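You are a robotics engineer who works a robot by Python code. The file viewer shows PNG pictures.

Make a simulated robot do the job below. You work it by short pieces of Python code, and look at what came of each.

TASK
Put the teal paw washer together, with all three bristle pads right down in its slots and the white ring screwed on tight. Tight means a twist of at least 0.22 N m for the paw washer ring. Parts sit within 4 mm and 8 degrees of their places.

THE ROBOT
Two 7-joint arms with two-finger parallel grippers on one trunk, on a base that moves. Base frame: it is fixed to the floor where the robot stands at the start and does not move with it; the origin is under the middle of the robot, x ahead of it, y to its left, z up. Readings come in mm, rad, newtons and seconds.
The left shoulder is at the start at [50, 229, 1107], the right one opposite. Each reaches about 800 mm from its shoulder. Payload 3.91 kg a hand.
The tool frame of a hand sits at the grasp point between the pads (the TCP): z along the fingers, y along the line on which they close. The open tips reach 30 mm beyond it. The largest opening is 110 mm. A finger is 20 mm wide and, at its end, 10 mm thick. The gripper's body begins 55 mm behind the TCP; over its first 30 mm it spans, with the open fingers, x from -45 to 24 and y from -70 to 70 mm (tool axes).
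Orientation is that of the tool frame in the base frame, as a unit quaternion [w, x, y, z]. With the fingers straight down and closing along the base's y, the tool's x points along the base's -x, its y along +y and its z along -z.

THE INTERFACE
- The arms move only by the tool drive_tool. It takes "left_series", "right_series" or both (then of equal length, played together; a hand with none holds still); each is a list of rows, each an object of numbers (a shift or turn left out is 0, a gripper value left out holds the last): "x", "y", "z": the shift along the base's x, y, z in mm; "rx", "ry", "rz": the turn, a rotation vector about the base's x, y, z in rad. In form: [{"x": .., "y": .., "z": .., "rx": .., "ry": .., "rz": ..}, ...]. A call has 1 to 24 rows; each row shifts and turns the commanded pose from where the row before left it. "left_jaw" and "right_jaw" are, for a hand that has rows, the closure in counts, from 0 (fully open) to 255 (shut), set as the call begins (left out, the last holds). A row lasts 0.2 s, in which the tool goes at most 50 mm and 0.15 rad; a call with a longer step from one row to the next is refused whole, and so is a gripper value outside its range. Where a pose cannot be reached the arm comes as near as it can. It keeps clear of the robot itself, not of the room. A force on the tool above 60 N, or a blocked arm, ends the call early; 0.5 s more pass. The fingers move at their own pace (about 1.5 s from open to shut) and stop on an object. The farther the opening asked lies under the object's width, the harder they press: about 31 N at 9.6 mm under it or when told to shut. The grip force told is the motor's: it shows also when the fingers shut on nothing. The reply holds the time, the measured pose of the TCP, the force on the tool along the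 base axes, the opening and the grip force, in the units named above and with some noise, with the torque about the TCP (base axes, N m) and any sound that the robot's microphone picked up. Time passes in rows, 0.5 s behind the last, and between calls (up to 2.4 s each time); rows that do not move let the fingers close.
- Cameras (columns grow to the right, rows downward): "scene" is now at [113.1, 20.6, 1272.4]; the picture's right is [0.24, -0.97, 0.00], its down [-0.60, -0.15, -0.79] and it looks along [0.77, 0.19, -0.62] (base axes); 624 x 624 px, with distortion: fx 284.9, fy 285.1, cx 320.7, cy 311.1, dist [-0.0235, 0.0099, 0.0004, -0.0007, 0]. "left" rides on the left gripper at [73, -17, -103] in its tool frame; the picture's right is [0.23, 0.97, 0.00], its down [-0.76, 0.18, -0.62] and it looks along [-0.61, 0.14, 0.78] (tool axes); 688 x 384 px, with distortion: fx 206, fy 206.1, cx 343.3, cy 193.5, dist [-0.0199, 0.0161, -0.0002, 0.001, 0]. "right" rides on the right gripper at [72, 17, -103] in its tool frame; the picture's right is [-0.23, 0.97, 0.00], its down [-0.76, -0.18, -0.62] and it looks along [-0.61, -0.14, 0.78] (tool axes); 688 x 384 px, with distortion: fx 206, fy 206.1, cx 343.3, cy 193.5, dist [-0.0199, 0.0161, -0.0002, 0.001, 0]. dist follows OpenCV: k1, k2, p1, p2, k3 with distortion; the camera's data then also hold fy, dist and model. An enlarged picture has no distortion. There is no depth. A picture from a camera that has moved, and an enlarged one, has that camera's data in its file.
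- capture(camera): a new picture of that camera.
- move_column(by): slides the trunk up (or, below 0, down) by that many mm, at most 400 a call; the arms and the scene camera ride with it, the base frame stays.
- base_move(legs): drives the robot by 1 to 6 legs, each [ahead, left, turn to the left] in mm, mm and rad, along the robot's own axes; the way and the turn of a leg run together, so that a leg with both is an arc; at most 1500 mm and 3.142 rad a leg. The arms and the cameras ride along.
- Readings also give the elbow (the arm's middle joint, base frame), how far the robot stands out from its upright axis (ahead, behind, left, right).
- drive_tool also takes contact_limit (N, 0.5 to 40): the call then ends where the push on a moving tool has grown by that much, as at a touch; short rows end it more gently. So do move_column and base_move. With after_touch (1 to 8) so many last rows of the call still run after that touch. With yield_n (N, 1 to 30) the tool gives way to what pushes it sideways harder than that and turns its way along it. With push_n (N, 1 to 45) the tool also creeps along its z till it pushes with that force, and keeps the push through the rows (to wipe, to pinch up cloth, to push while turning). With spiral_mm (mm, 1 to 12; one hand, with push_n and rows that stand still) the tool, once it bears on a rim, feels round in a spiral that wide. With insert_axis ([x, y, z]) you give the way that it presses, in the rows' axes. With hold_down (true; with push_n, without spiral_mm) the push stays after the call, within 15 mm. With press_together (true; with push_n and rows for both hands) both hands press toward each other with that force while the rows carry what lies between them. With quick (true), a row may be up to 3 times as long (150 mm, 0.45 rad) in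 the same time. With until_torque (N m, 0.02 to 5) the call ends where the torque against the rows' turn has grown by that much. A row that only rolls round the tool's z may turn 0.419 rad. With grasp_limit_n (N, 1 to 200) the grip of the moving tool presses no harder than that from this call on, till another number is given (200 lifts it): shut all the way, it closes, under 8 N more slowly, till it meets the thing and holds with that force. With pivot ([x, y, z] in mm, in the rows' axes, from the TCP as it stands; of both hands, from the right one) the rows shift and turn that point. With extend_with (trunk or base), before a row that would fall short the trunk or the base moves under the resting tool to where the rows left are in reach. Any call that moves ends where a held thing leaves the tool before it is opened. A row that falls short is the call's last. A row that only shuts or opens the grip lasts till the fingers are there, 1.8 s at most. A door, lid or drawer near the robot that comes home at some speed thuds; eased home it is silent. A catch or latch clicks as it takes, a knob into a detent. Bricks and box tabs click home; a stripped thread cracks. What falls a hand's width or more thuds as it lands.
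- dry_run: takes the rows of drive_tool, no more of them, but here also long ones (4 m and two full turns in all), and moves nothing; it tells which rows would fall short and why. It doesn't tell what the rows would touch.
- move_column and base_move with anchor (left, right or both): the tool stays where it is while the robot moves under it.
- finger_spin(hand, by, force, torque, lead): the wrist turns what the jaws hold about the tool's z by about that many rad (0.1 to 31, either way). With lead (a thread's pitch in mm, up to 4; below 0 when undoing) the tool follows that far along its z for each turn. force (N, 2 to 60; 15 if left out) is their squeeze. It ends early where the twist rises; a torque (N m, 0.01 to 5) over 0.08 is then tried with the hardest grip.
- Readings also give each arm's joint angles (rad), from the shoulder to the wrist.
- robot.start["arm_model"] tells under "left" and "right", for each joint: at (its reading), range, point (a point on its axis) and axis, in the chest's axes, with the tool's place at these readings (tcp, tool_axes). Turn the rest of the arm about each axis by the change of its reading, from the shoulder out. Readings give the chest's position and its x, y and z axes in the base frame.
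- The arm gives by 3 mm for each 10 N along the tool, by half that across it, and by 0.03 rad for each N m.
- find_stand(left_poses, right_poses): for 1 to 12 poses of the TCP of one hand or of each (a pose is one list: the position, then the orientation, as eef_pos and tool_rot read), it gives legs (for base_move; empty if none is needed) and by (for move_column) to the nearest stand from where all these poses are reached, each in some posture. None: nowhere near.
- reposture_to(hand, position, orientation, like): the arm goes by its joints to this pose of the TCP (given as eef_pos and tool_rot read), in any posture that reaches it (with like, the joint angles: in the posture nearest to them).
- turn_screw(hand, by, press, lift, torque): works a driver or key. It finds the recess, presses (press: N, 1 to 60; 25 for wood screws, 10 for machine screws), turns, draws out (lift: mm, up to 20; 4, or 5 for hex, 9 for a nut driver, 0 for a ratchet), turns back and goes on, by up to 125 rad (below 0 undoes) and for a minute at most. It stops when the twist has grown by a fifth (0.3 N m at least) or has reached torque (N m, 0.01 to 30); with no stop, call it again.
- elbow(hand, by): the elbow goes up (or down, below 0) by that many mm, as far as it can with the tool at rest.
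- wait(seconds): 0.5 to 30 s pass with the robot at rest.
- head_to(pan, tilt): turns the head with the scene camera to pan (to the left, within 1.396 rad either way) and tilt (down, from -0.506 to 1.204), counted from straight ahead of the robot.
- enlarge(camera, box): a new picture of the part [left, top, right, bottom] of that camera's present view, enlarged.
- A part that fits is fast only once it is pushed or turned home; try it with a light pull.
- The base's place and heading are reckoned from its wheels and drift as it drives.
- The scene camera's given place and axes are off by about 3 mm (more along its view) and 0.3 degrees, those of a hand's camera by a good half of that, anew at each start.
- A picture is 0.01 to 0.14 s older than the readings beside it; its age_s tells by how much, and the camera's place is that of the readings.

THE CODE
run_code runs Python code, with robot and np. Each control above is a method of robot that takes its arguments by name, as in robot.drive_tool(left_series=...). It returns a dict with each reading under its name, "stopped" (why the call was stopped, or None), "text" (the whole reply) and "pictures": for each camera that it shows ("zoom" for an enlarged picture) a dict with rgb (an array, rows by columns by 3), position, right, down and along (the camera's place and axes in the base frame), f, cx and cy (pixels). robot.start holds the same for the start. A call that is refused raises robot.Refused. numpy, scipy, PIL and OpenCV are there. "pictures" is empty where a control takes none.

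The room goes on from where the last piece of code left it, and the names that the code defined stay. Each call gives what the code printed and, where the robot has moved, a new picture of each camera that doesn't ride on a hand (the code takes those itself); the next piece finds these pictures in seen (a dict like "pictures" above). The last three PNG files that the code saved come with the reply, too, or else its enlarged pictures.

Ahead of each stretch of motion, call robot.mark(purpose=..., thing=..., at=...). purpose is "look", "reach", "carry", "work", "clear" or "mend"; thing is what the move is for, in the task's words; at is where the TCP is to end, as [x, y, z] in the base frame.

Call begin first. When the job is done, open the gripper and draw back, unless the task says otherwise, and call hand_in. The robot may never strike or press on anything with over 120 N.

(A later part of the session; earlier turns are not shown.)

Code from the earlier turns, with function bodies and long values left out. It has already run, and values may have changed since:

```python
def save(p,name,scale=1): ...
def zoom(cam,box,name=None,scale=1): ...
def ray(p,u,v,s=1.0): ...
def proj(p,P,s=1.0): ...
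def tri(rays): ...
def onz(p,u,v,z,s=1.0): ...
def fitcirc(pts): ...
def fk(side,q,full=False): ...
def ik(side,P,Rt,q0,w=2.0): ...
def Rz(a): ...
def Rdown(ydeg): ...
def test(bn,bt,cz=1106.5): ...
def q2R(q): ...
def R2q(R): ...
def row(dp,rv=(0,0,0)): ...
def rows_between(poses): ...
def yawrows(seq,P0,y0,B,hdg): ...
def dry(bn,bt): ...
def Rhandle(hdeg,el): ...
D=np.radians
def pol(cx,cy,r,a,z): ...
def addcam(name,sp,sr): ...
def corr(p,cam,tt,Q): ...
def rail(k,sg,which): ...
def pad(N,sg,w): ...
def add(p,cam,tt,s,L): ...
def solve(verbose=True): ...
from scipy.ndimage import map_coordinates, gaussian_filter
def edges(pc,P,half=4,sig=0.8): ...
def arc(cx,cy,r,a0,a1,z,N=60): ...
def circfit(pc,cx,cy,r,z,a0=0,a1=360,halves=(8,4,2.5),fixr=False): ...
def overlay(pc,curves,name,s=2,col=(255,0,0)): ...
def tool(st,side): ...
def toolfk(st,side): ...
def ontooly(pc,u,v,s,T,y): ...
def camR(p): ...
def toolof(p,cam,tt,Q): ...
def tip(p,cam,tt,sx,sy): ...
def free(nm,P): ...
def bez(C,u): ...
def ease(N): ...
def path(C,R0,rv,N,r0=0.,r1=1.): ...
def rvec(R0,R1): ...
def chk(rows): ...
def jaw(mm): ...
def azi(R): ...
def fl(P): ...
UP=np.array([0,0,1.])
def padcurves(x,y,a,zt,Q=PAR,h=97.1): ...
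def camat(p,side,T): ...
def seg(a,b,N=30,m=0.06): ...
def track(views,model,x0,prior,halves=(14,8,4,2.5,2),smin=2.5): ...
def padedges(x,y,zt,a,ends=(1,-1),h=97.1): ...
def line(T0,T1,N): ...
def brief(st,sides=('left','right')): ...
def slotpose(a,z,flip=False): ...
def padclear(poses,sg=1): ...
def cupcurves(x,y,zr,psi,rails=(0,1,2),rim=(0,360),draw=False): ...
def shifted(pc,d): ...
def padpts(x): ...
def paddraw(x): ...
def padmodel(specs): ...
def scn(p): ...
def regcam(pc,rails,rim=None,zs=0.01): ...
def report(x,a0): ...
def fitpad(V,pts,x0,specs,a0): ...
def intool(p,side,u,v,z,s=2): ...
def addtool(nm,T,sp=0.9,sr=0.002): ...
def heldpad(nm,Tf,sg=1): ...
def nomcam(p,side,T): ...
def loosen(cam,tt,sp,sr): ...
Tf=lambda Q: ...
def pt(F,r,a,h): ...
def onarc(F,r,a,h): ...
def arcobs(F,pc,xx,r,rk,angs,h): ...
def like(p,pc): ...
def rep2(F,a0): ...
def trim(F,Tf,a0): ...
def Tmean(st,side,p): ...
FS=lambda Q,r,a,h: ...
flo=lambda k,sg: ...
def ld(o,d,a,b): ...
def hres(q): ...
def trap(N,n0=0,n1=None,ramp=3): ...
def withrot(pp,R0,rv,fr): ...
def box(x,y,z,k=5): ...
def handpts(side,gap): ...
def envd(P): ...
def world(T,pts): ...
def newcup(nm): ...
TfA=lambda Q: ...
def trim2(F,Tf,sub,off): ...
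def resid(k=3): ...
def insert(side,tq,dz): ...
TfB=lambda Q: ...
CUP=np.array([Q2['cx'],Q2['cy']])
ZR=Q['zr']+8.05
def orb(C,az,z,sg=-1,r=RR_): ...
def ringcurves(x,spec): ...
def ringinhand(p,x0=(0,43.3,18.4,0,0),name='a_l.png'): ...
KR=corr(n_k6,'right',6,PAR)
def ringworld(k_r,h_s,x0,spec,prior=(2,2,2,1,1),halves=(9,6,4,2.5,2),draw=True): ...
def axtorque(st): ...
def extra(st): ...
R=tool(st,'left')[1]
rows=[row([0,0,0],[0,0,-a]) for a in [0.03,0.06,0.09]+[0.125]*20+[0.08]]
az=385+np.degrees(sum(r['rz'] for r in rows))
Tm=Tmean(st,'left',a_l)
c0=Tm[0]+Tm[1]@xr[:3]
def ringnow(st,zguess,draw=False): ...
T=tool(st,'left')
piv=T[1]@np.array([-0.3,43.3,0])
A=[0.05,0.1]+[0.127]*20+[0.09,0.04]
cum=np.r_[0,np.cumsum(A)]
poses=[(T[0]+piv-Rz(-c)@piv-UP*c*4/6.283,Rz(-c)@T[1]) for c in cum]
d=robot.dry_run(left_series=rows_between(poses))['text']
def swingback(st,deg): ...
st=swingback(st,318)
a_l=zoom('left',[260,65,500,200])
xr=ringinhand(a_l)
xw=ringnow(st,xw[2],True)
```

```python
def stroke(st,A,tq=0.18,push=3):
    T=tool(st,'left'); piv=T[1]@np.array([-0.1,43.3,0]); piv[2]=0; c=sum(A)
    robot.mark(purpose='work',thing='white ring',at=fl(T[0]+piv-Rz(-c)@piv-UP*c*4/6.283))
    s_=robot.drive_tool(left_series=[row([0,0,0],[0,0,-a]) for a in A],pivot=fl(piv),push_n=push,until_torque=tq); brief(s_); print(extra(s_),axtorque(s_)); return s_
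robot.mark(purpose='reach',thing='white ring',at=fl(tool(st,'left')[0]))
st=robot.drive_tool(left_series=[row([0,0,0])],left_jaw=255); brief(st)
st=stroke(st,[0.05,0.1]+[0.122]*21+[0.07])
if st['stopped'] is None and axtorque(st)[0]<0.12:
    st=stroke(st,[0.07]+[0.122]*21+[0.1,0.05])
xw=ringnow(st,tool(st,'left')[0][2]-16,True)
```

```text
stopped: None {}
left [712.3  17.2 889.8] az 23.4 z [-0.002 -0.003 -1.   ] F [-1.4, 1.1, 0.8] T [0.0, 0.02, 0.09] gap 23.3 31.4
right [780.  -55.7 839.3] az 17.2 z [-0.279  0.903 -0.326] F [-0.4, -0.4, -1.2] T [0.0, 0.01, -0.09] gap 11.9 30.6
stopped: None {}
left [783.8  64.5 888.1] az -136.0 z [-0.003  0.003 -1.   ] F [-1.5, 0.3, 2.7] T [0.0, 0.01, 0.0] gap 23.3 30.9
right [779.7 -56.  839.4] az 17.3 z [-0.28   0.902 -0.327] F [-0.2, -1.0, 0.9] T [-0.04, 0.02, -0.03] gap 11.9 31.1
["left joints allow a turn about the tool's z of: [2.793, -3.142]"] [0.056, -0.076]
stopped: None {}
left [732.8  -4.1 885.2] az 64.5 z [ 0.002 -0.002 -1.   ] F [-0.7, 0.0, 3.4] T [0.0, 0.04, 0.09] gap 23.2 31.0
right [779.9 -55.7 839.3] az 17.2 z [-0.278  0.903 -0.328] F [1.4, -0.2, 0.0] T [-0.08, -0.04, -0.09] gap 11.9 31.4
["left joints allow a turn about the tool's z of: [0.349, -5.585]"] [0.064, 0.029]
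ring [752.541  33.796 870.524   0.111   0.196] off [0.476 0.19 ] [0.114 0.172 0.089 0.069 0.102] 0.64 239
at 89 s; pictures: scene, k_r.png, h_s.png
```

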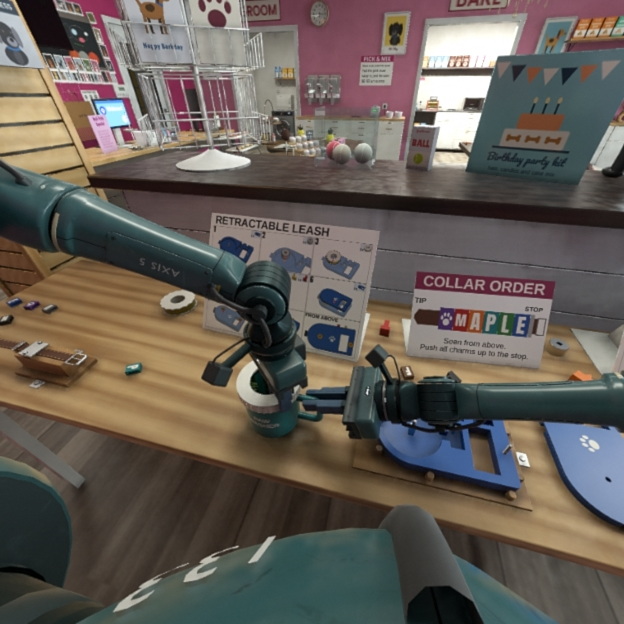

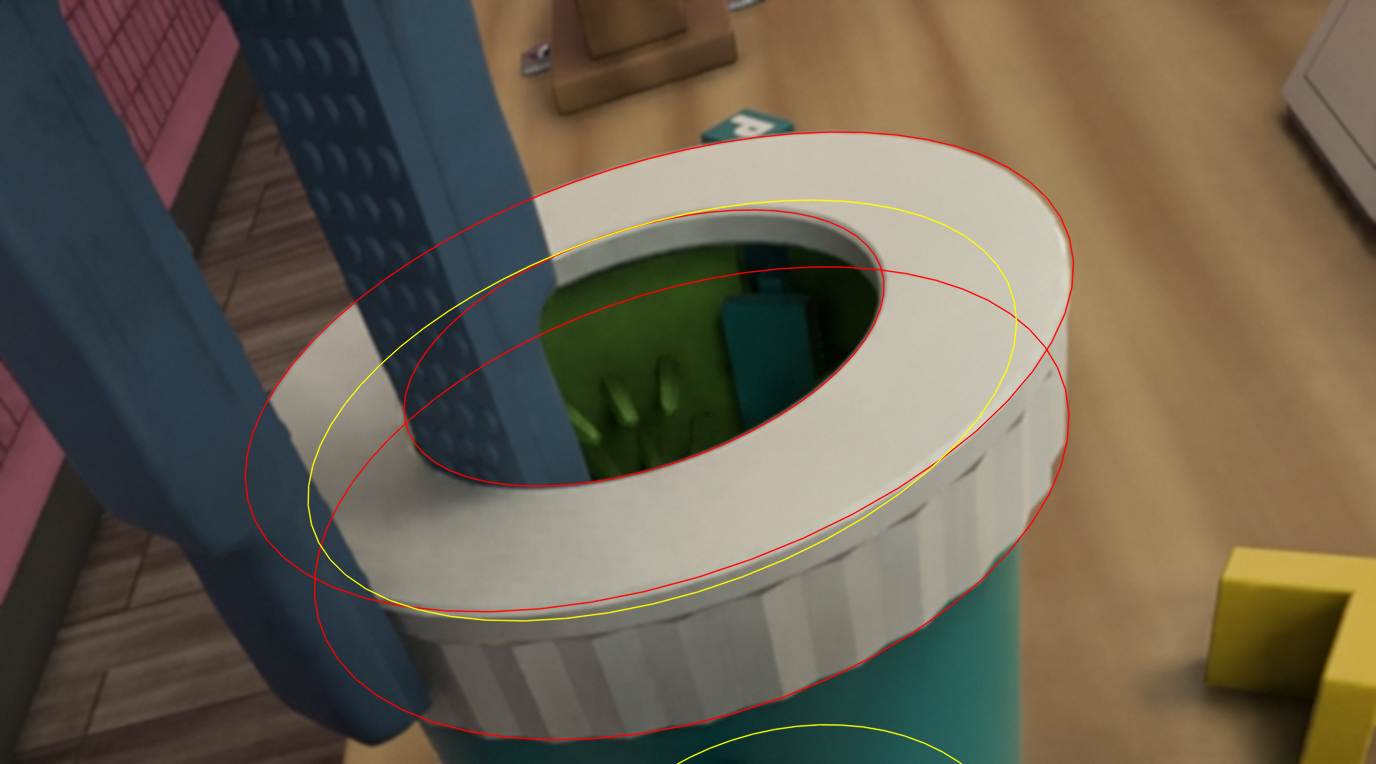

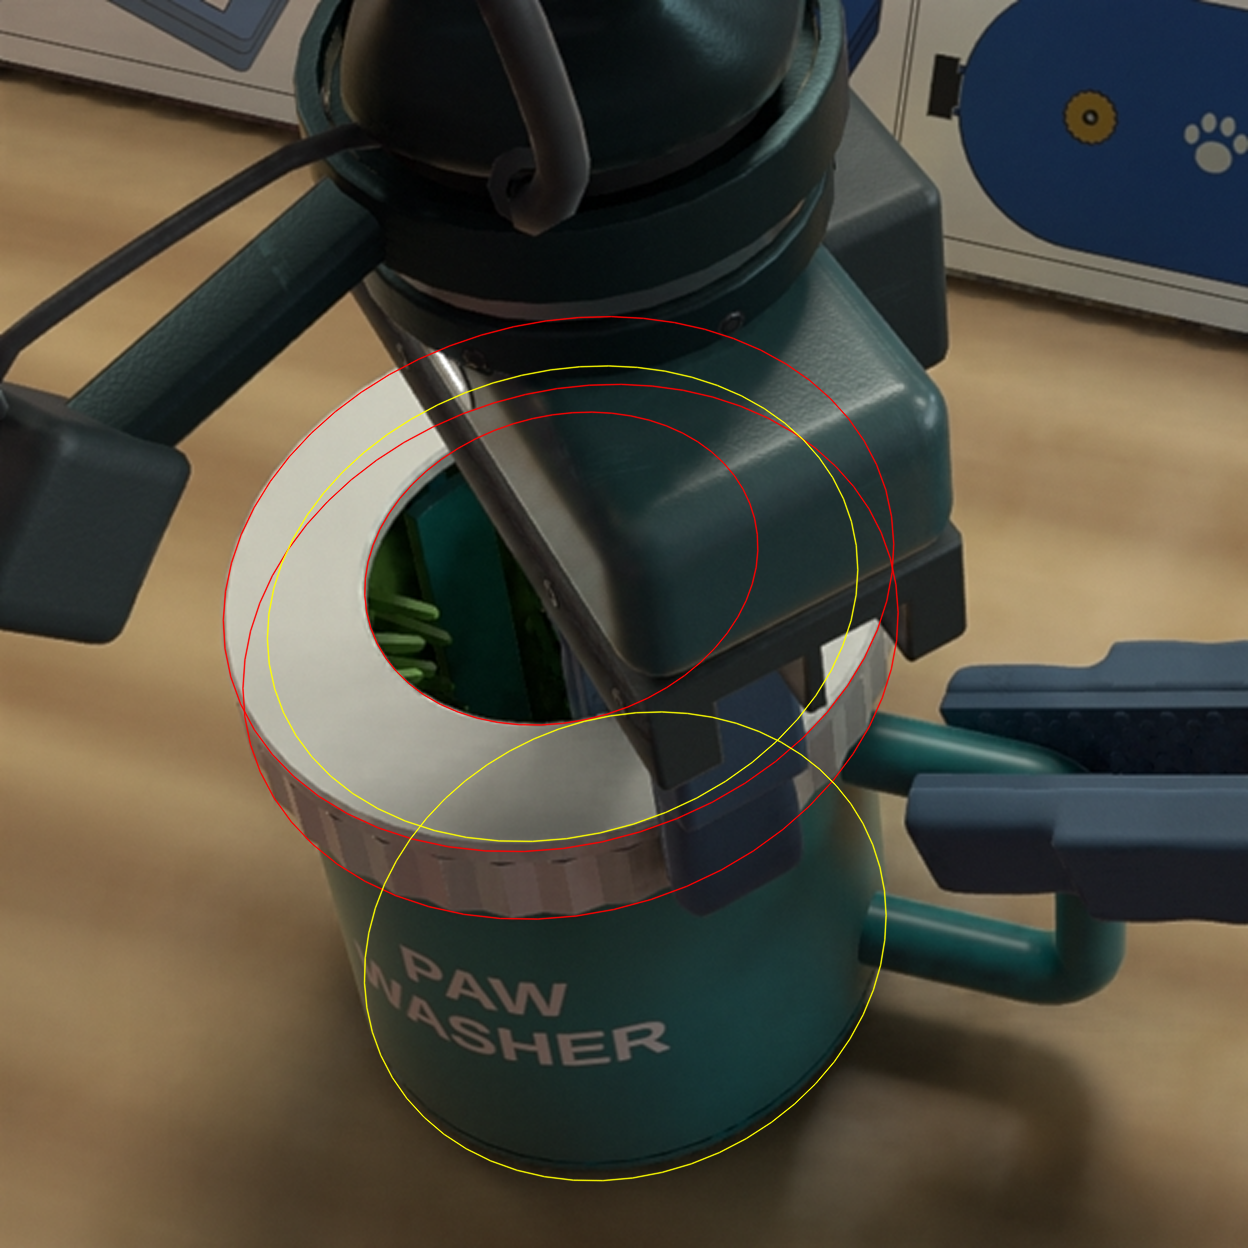

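```python
k_r=zoom('right',[215,0,455,135]); pc=like(k_r,KR)
xx,sd,q,m=track([pc],lambda x,i:[arc(xw[0],xw[1],32.6,60,130,x[0])],[xw[2]-4],[2],halves=(6,3,2)); print('underside',xx,xw[2]-xx[0],'gap',xx[0]-ZR,q)
left_deg=(xx[0]-ZR)/4*360; back=float(np.clip(left_deg+75,200,318)); print(left_deg,back)
T=tool(st,'left'); piv=T[1]@np.array([-0.1,43.3,0]); piv[2]=0
n_=int(np.ceil(D(back)/0.147))+3; A=np.diff(np.r_[0,trap(n_,0,n_,2.2)]*D(back)); h=len(A)//2
robot.mark(purpose='reach',thing='white ring',at=fl(T[0]+piv-Rz(D(back))@piv+UP*1.5))
st=robot.drive_tool(left_series=[row([0,0,0.3 if 2<=i<7 else 0],[0,0,a]) for i,a in enumerate(A[:h])],pivot=fl(piv),left_jaw=jaw(40)); assert st['stopped'] is None
st=robot.drive_tool(left_series=[row([0,0,0],[0,0,a]) for a in A[h:]],pivot=fl(Rz(A[:h].sum())@piv)); brief(st)
a_l=zoom('left',[260,65,500,200]); xr=ringinhand(a_l)
assert abs(xr[0])<1.5 and abs(xr[1]-43.3)<1.5
st=robot.drive_tool(left_series=[row([0,0,0])],left_jaw=255); brief(st); print(axtorque(st))
```

```text
underside [866.685] 3.8396025022590266 gap 2.0723397156841656 0.85
186.5105744115749 261.5105744115749
stopped: None {}
left [716.3  57.5 885.7] az -33.9 z [ 0.003 -0.001 -1.   ] F [0.2, 0.2, -0.1] T [-0.01, 0.02, -0.01] gap 40.4 0.0
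right [779.8 -55.7 839.4] az 17.4 z [-0.282  0.902 -0.327] F [-0.9, -0.2, 0.8] T [-0.05, -0.04, -0.03] gap 11.9 30.9
ring in hand [-0.555 43.087 18.257 -0.279  0.191] [0.329 0.55  1.08  0.524 0.535] 1.0 86
stopped: None {}
left [715.9  57.6 885.7] az -33.9 z [ 0.002  0.001 -1.   ] F [-1.5, 0.4, -0.1] T [0.03, 0.03, -0.04] gap 23.3 31.5
right [780.1 -55.8 839.4] az 17.2 z [-0.279  0.902 -0.328] F [0.8, -1.0, -0.4] T [-0.05, 0.0, 0.0] gap 11.9 30.9
[-0.023, 0.062]
at 98 s; pictures: scene, a_l.png
```

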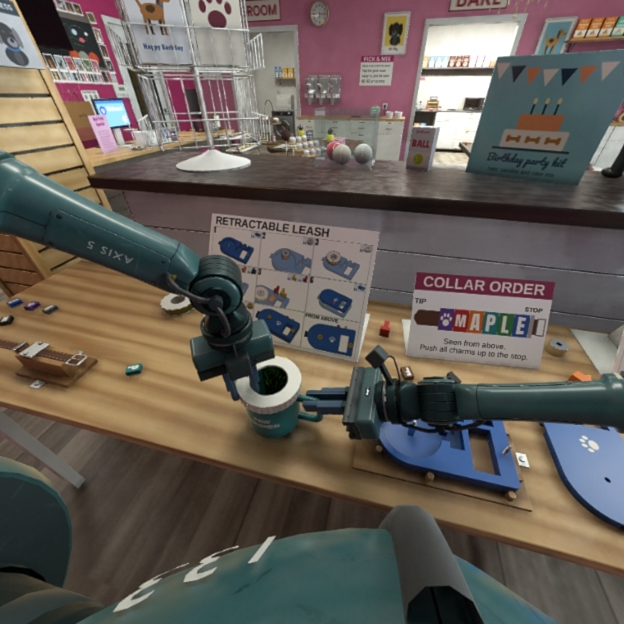

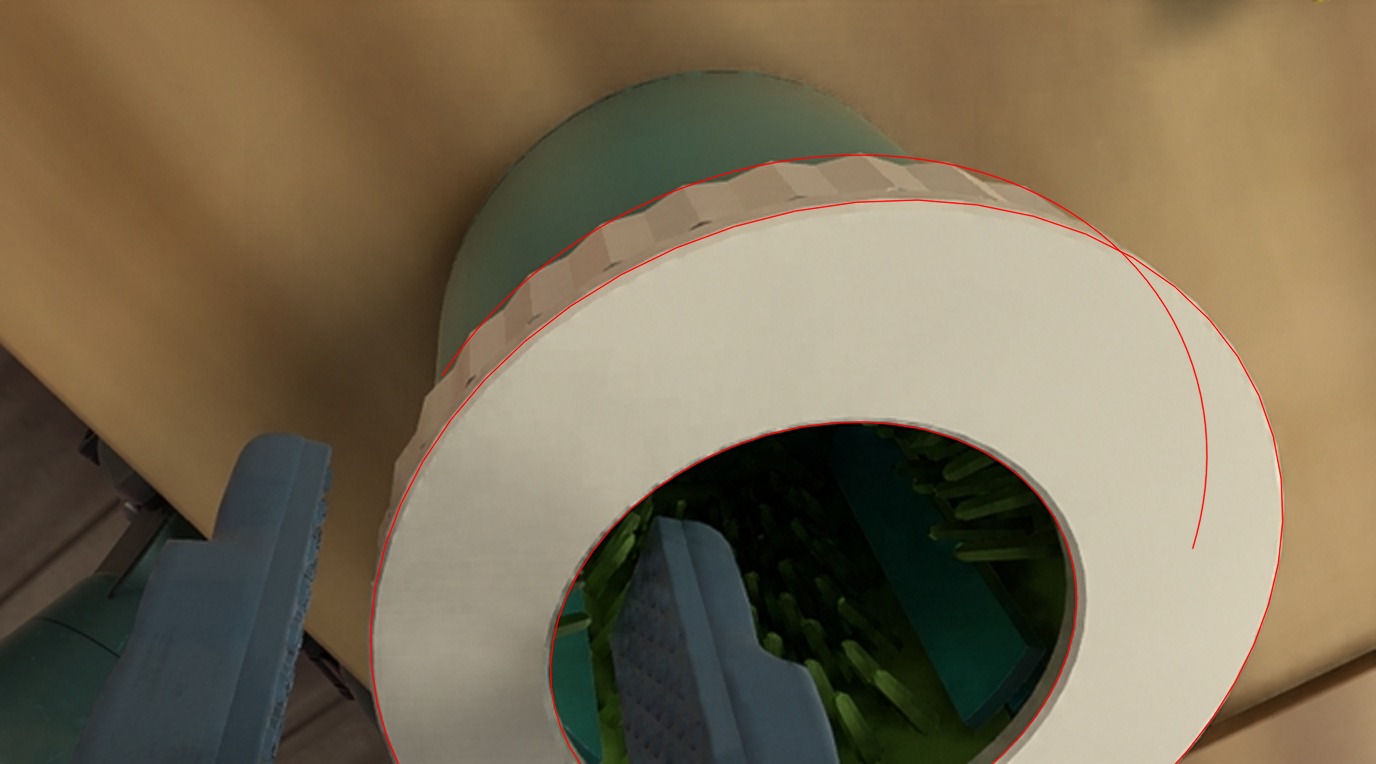

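```python
st=stroke(st,[0.05]+[0.09]*23,tq=0.18)
if st['stopped'] is None and axtorque(st)[0]<0.12:
    st=stroke(st,[0.06]*24,tq=0.18)
a_l=zoom('left',[260,65,500,200]); xr=ringinhand(a_l)
xw=ringnow(st,tool(st,'left')[0][2]-15.5,True)
```

```text
stopped: stopped in row 15 (left hand): the torque grew by the amount asked; the commanded pose is now the measured one {}
left [760.4  76.6 885.5] az -102.1 z [-0.004  0.002 -1.   ] F [-0.4, -0.2, 0.1] T [-0.01, -0.04, -0.3] gap 23.3 31.2
right [780.  -56.1 839.4] az 17.2 z [-0.279  0.902 -0.328] F [-0.3, 0.0, -0.4] T [-0.04, 0.02, 0.15] gap 11.9 31.4
["left joints allow a turn about the tool's z of: [3.491, -2.618]", 'stopped in row 15 (left hand): the torque grew by the amount asked; the commanded pose is now the measured one'] [-0.284, 0.123]
ring in hand [-0.275 43.784 18.245 -0.698  0.51 ] [0.346 0.593 1.154 0.564 0.536] 0.98 86
ring [751.726  32.826 869.888   0.188  -0.112] off [-0.34 -0.78] [0.074 0.118 0.085 0.086 0.071] 0.61 281
at 102 s; pictures: scene, a_l.png, k_r.png, h_s.png
```

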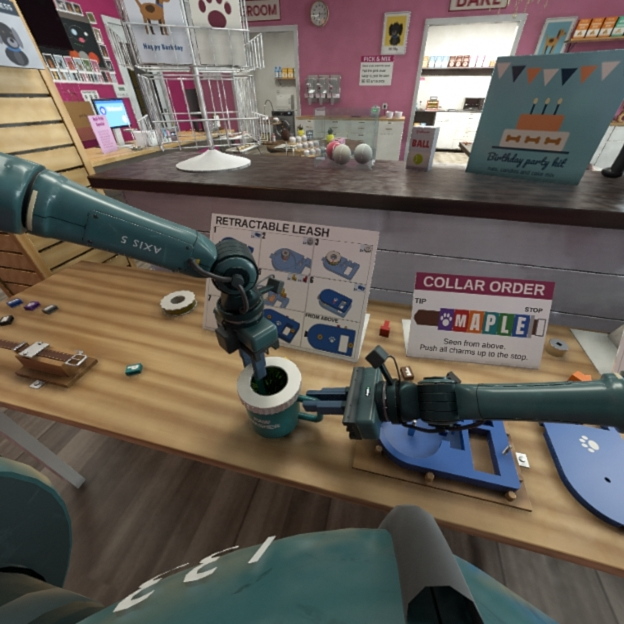

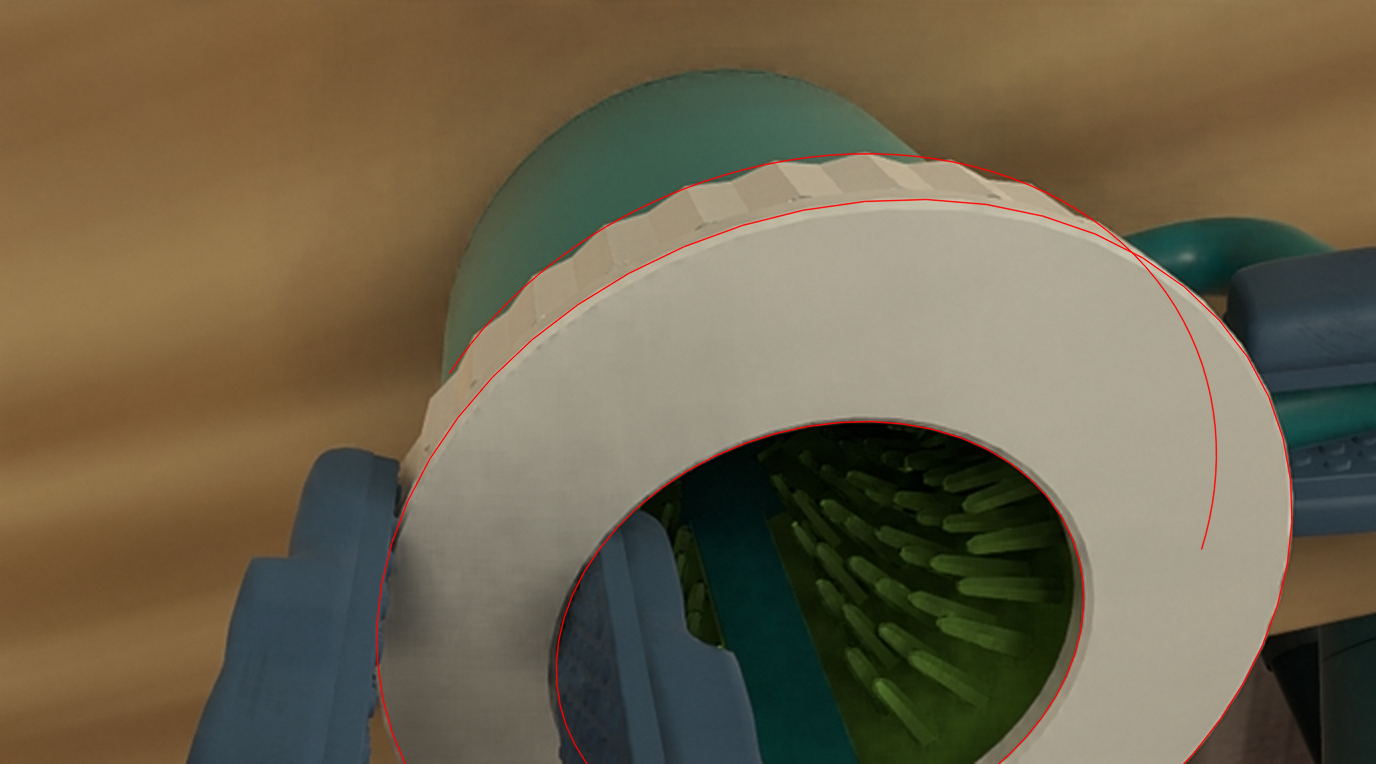

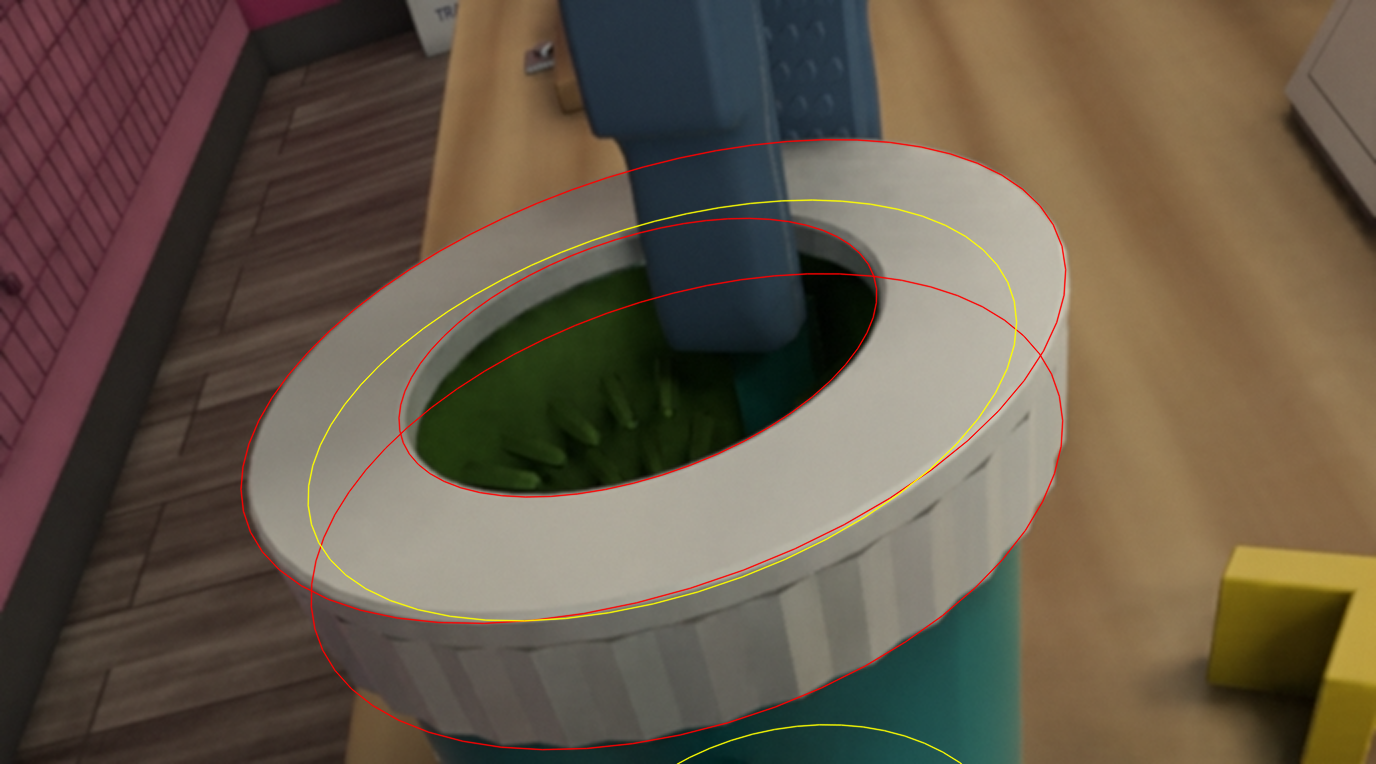

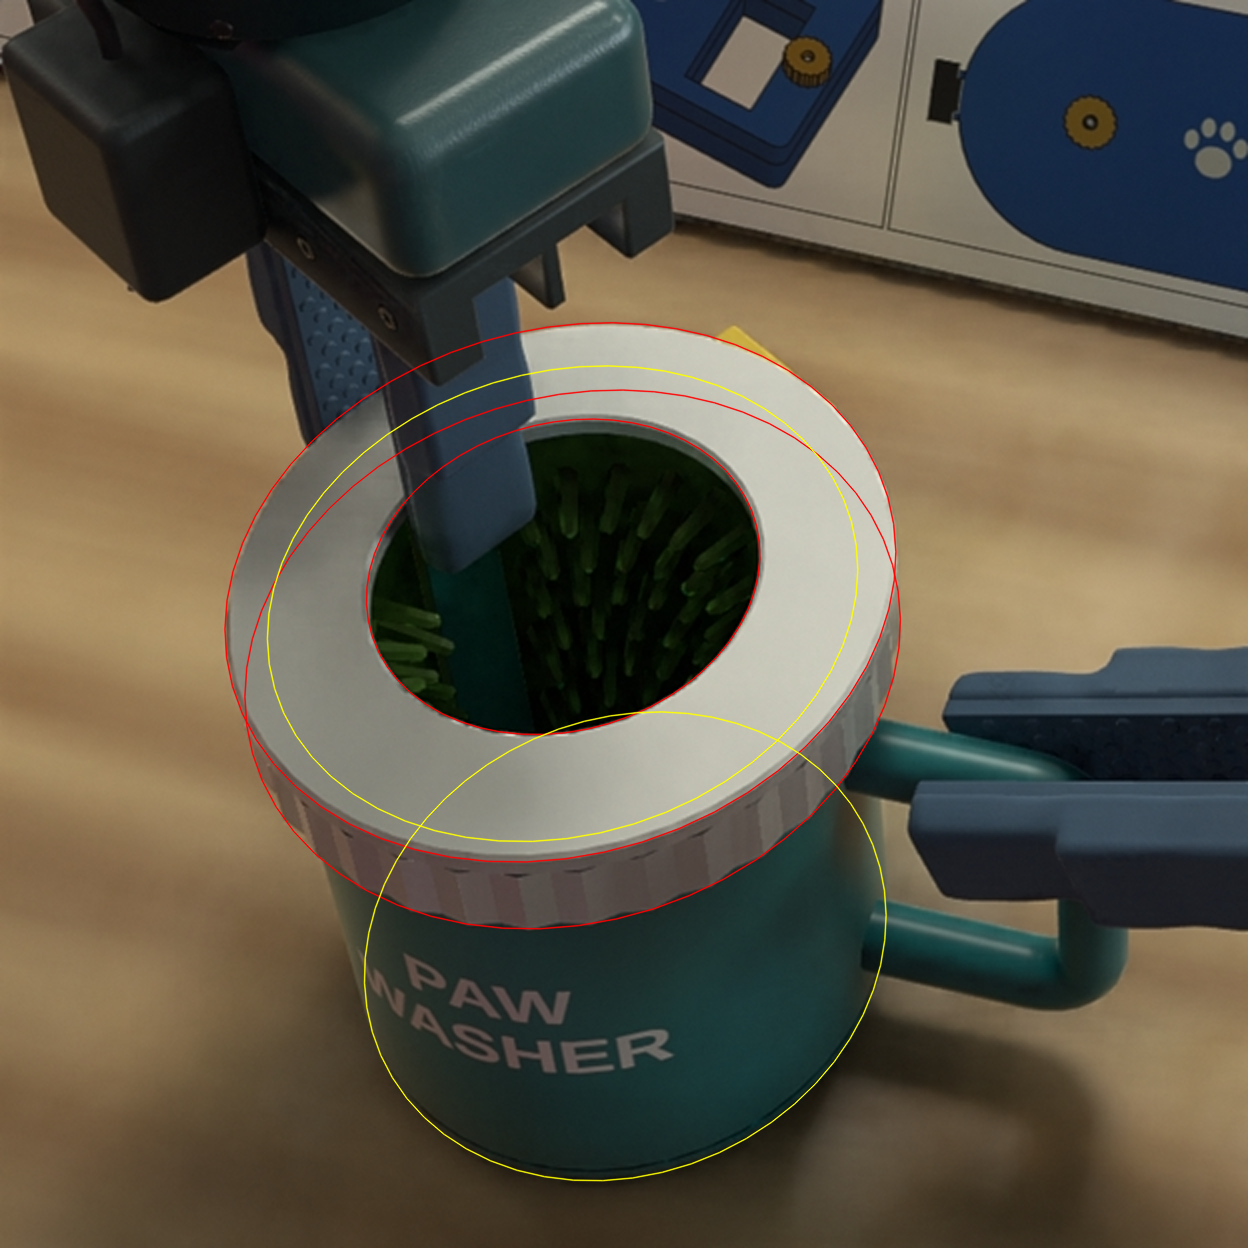

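```python
def knurl():
    p=like(zoom('right',[215,0,455,135]),KR); a=np.arange(-115,-30,0.05)
    prof=0
    for z in (856,858,860,862):
        uv=proj(p,np.array([pol(CUP[0],CUP[1],55.2,b,z) for b in a])); prof=prof+map_coordinates(p['rgb'].astype(float).mean(2),[uv[:,1],uv[:,0]],order=1)
    gq=np.abs(np.gradient(gaussian_filter(prof,6))); return gq-gq.mean()
def kshift(a,b):
    s=np.arange(-50,51); c=[np.dot(a[60:-60],np.roll(b,-k)[60:-60]) for k in s]; return s[int(np.argmax(c))]*0.05
def nudge(st,c):
    k0=knurl(); T=tool(st,'left'); piv=T[1]@np.array([-0.3,43.3,0]); piv[2]=0
    robot.mark(purpose='work',thing='white ring',at=fl(T[0]+piv-Rz(-c)@piv))
    s_=robot.drive_tool(left_series=[row([0,0,0],[0,0,-c/3])]*3+[row([0,0,0])]*3,pivot=fl(piv)); brief(s_)
    print(extra(s_),s_.get('left_mean force'),s_.get('right_mean force'),'axis torque',axtorque(s_),'ring turned',kshift(k0,knurl())); return s_
st=nudge(st,0.035)
```

```text
stopped: None {}
left [763.2  77.6 885.3] az -102.9 z [-0.004  0.004 -1.   ] F [1.0, -1.0, -1.3] T [0.04, 0.02, 0.25] gap 23.3 31.9
right [779.8 -55.7 839.4] az 16.7 z [-0.271  0.905 -0.327] F [-1.2, 1.9, 1.4] T [0.03, -0.03, -0.18] gap 11.9 31.4
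["left joints allow a turn about the tool's z of: [3.316, -2.618]"] [0.63, -0.76, -0.18] [-0.83, 1.67, 0.31] axis torque [0.214, -0.208] ring turned -0.05
at 103 s; pictures: scene, 202_zoom.png, 204_zoom.png
```

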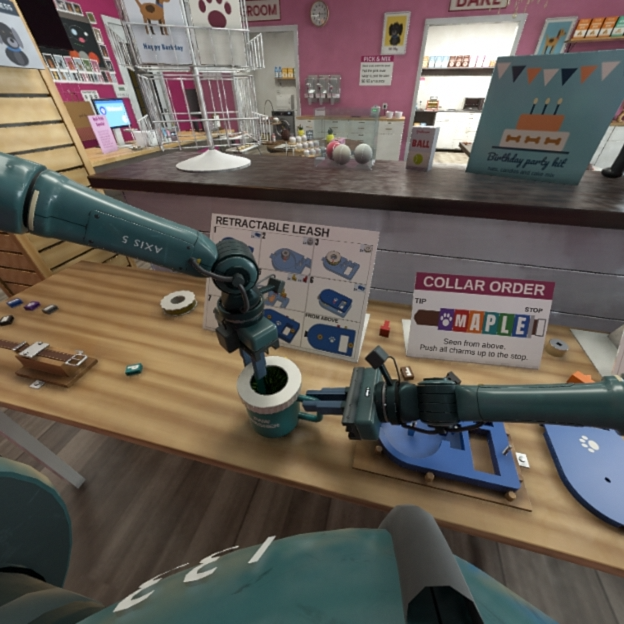

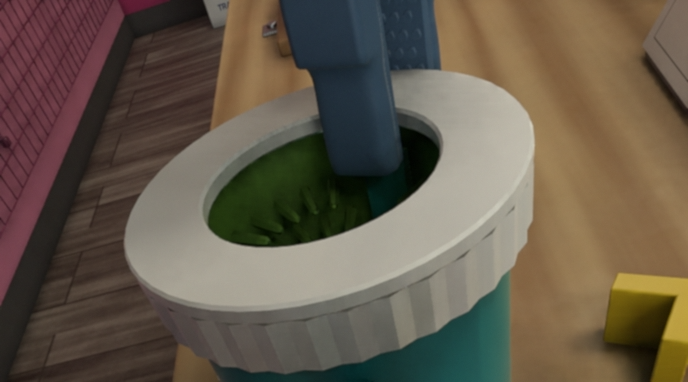

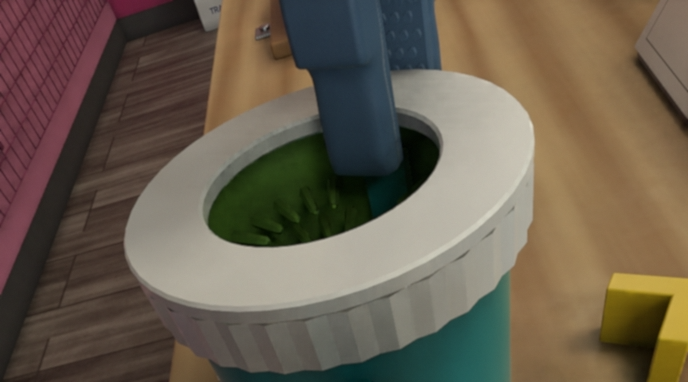

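```python
st=nudge(st,0.022)
```

```text
stopped: None {}
left [763.4  77.1 884.7] az -104.3 z [-0.001  0.004 -1.   ] F [1.4, -0.7, -0.3] T [0.02, -0.02, 0.3] gap 23.2 31.5
right [780.1 -56.1 839.4] az 16.7 z [-0.271  0.905 -0.327] F [-0.7, -0.2, 0.6] T [0.03, -0.04, -0.2] gap 11.9 30.7
["left joints allow a turn about the tool's z of: [3.316, -2.618]"] [0.76, -0.51, -0.14] [-0.85, 0.24, 0.35] axis torque [0.261, -0.27] ring turned -0.75
at 104 s; pictures: scene, 206_zoom.png, 208_zoom.png
```

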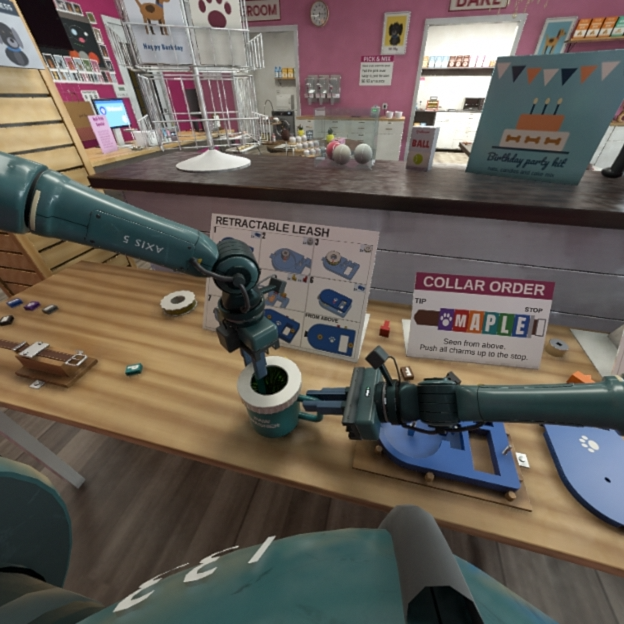

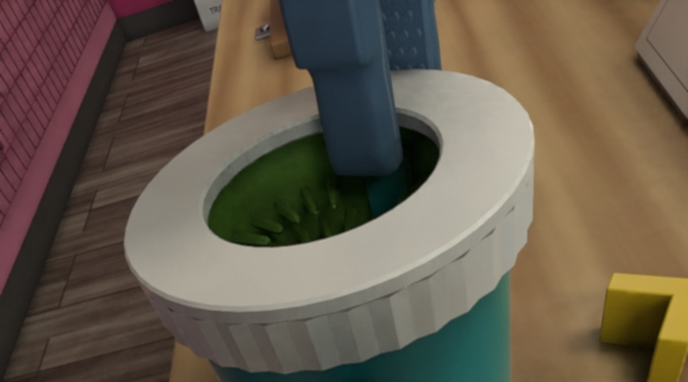

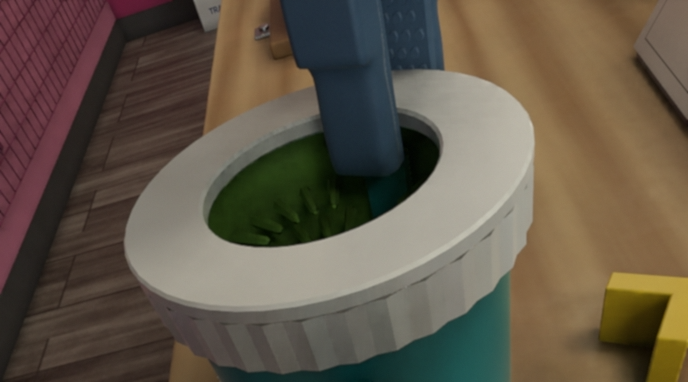

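```python
st=nudge(st,0.06)
```

```text
stopped: None {}
left [765.9  75.3 886.1] az -107.7 z [-0.003  0.009 -1.   ] F [0.1, 1.7, 0.3] T [0.0, 0.02, 0.29] gap 23.3 31.1
right [780.1 -56.5 839.3] az 16.6 z [-0.269  0.905 -0.329] F [-0.8, -1.4, 0.4] T [0.05, -0.01, -0.23] gap 11.9 30.6
["left joints allow a turn about the tool's z of: [3.316, -2.618]"] [0.4, 2.03, 0.41] [-1.08, -1.01, 0.2] axis torque [0.301, -0.356] ring turned 1.5
at 106 s; pictures: scene, 210_zoom.png, 212_zoom.png
```

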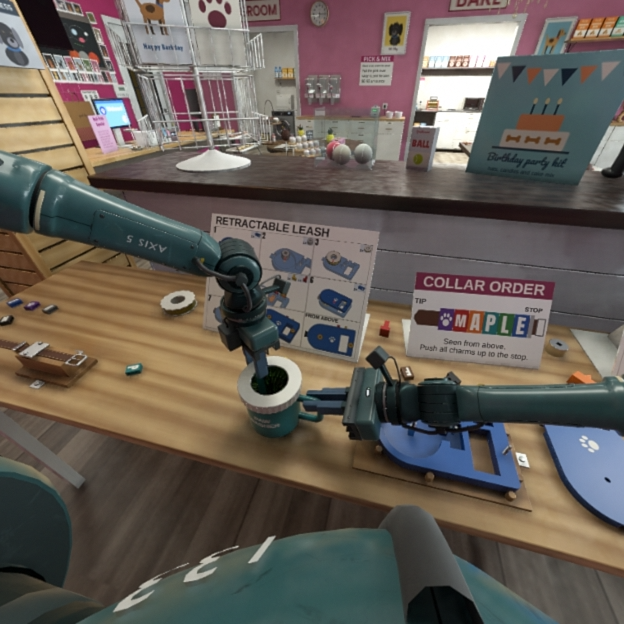

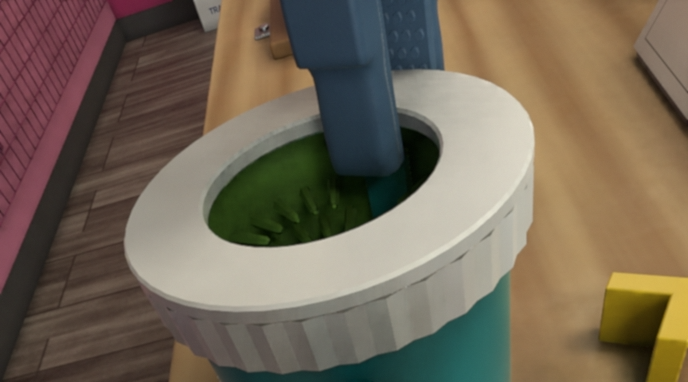

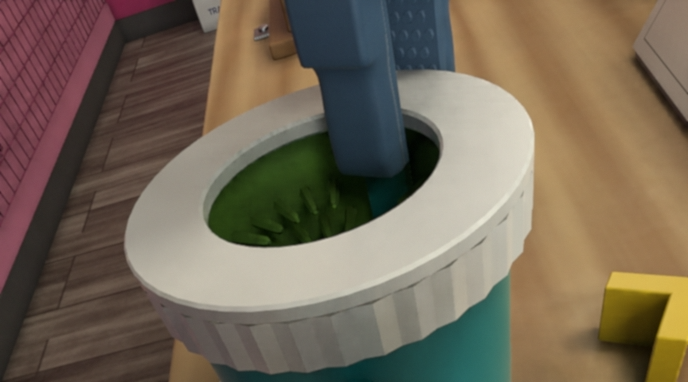

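```python
PL,RL=tool(st,'left'); PR,RR=tool(st,'right'); N=10
pl_=path([PL,PL+UP*90,PL+[-70,110,130]],RL,[0,0,0],N)
pr_=path([PR,PR-RR[:,2]*60,PR-RR[:,2]*95+UP*60],RR,[0,0,0],N)
Lr,Rr=rows_between(pl_),rows_between(pr_); d=robot.dry_run(left_series=Lr,right_series=Rr)['text']; print(d,chk(Lr),chk(Rr)); assert 'every row' in d
robot.mark(purpose='clear',thing='teal paw washer',at=fl(pl_[-1][0]))
st=robot.drive_tool(left_series=[row([0,0,0])],right_series=[row([0,0,0])],left_jaw=jaw(45),right_jaw=jaw(45)); brief(st)
assert st['left_finger_gap']>40 and st['right_finger_gap']>40
st=robot.drive_tool(left_series=Lr,right_series=Rr); brief(st); print(extra(st))
e1=zoom('scene',[225,340,335,450],'e1.png',2); e2=zoom('scene',[0,170,624,560],'e2.png',2); e3=zoom('right',[240,10,440,170],'e3.png',2)
```

```text
every row is in reach (np.float64(27.9), np.float64(0.0)) (np.float64(18.5), np.float64(0.0))
stopped: None {}
left [765.9  75.1 886.1] az -108.3 z [-0.005  0.009 -1.   ] F [0.7, 0.6, -1.5] T [-0.03, 0.01, 0.01] gap 45.1 0.0
right [780.3 -56.4 839.4] az 17.0 z [-0.276  0.905 -0.324] F [0.0, 0.2, -0.2] T [0.03, -0.03, 0.01] gap 44.6 0.2
stopped: None {}
left [ 697.6  185.5 1016.5] az -108.3 z [-0.003  0.007 -1.   ] F [-0.4, 0.4, -0.1] T [-0.02, 0.04, 0.0] gap 45.1 0.0
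right [ 806.3 -142.6  930.6] az 16.9 z [-0.275  0.905 -0.325] F [-0.1, -0.1, -0.2] T [0.0, 0.03, 0.02] gap 44.6 0.1
["left joints allow a turn about the tool's z of: [2.967, -3.316]", "right joints allow a turn about the tool's z of: [2.618, -4.014]"]
at 109 s; pictures: scene, e1.png, e2.png, e3.png
```

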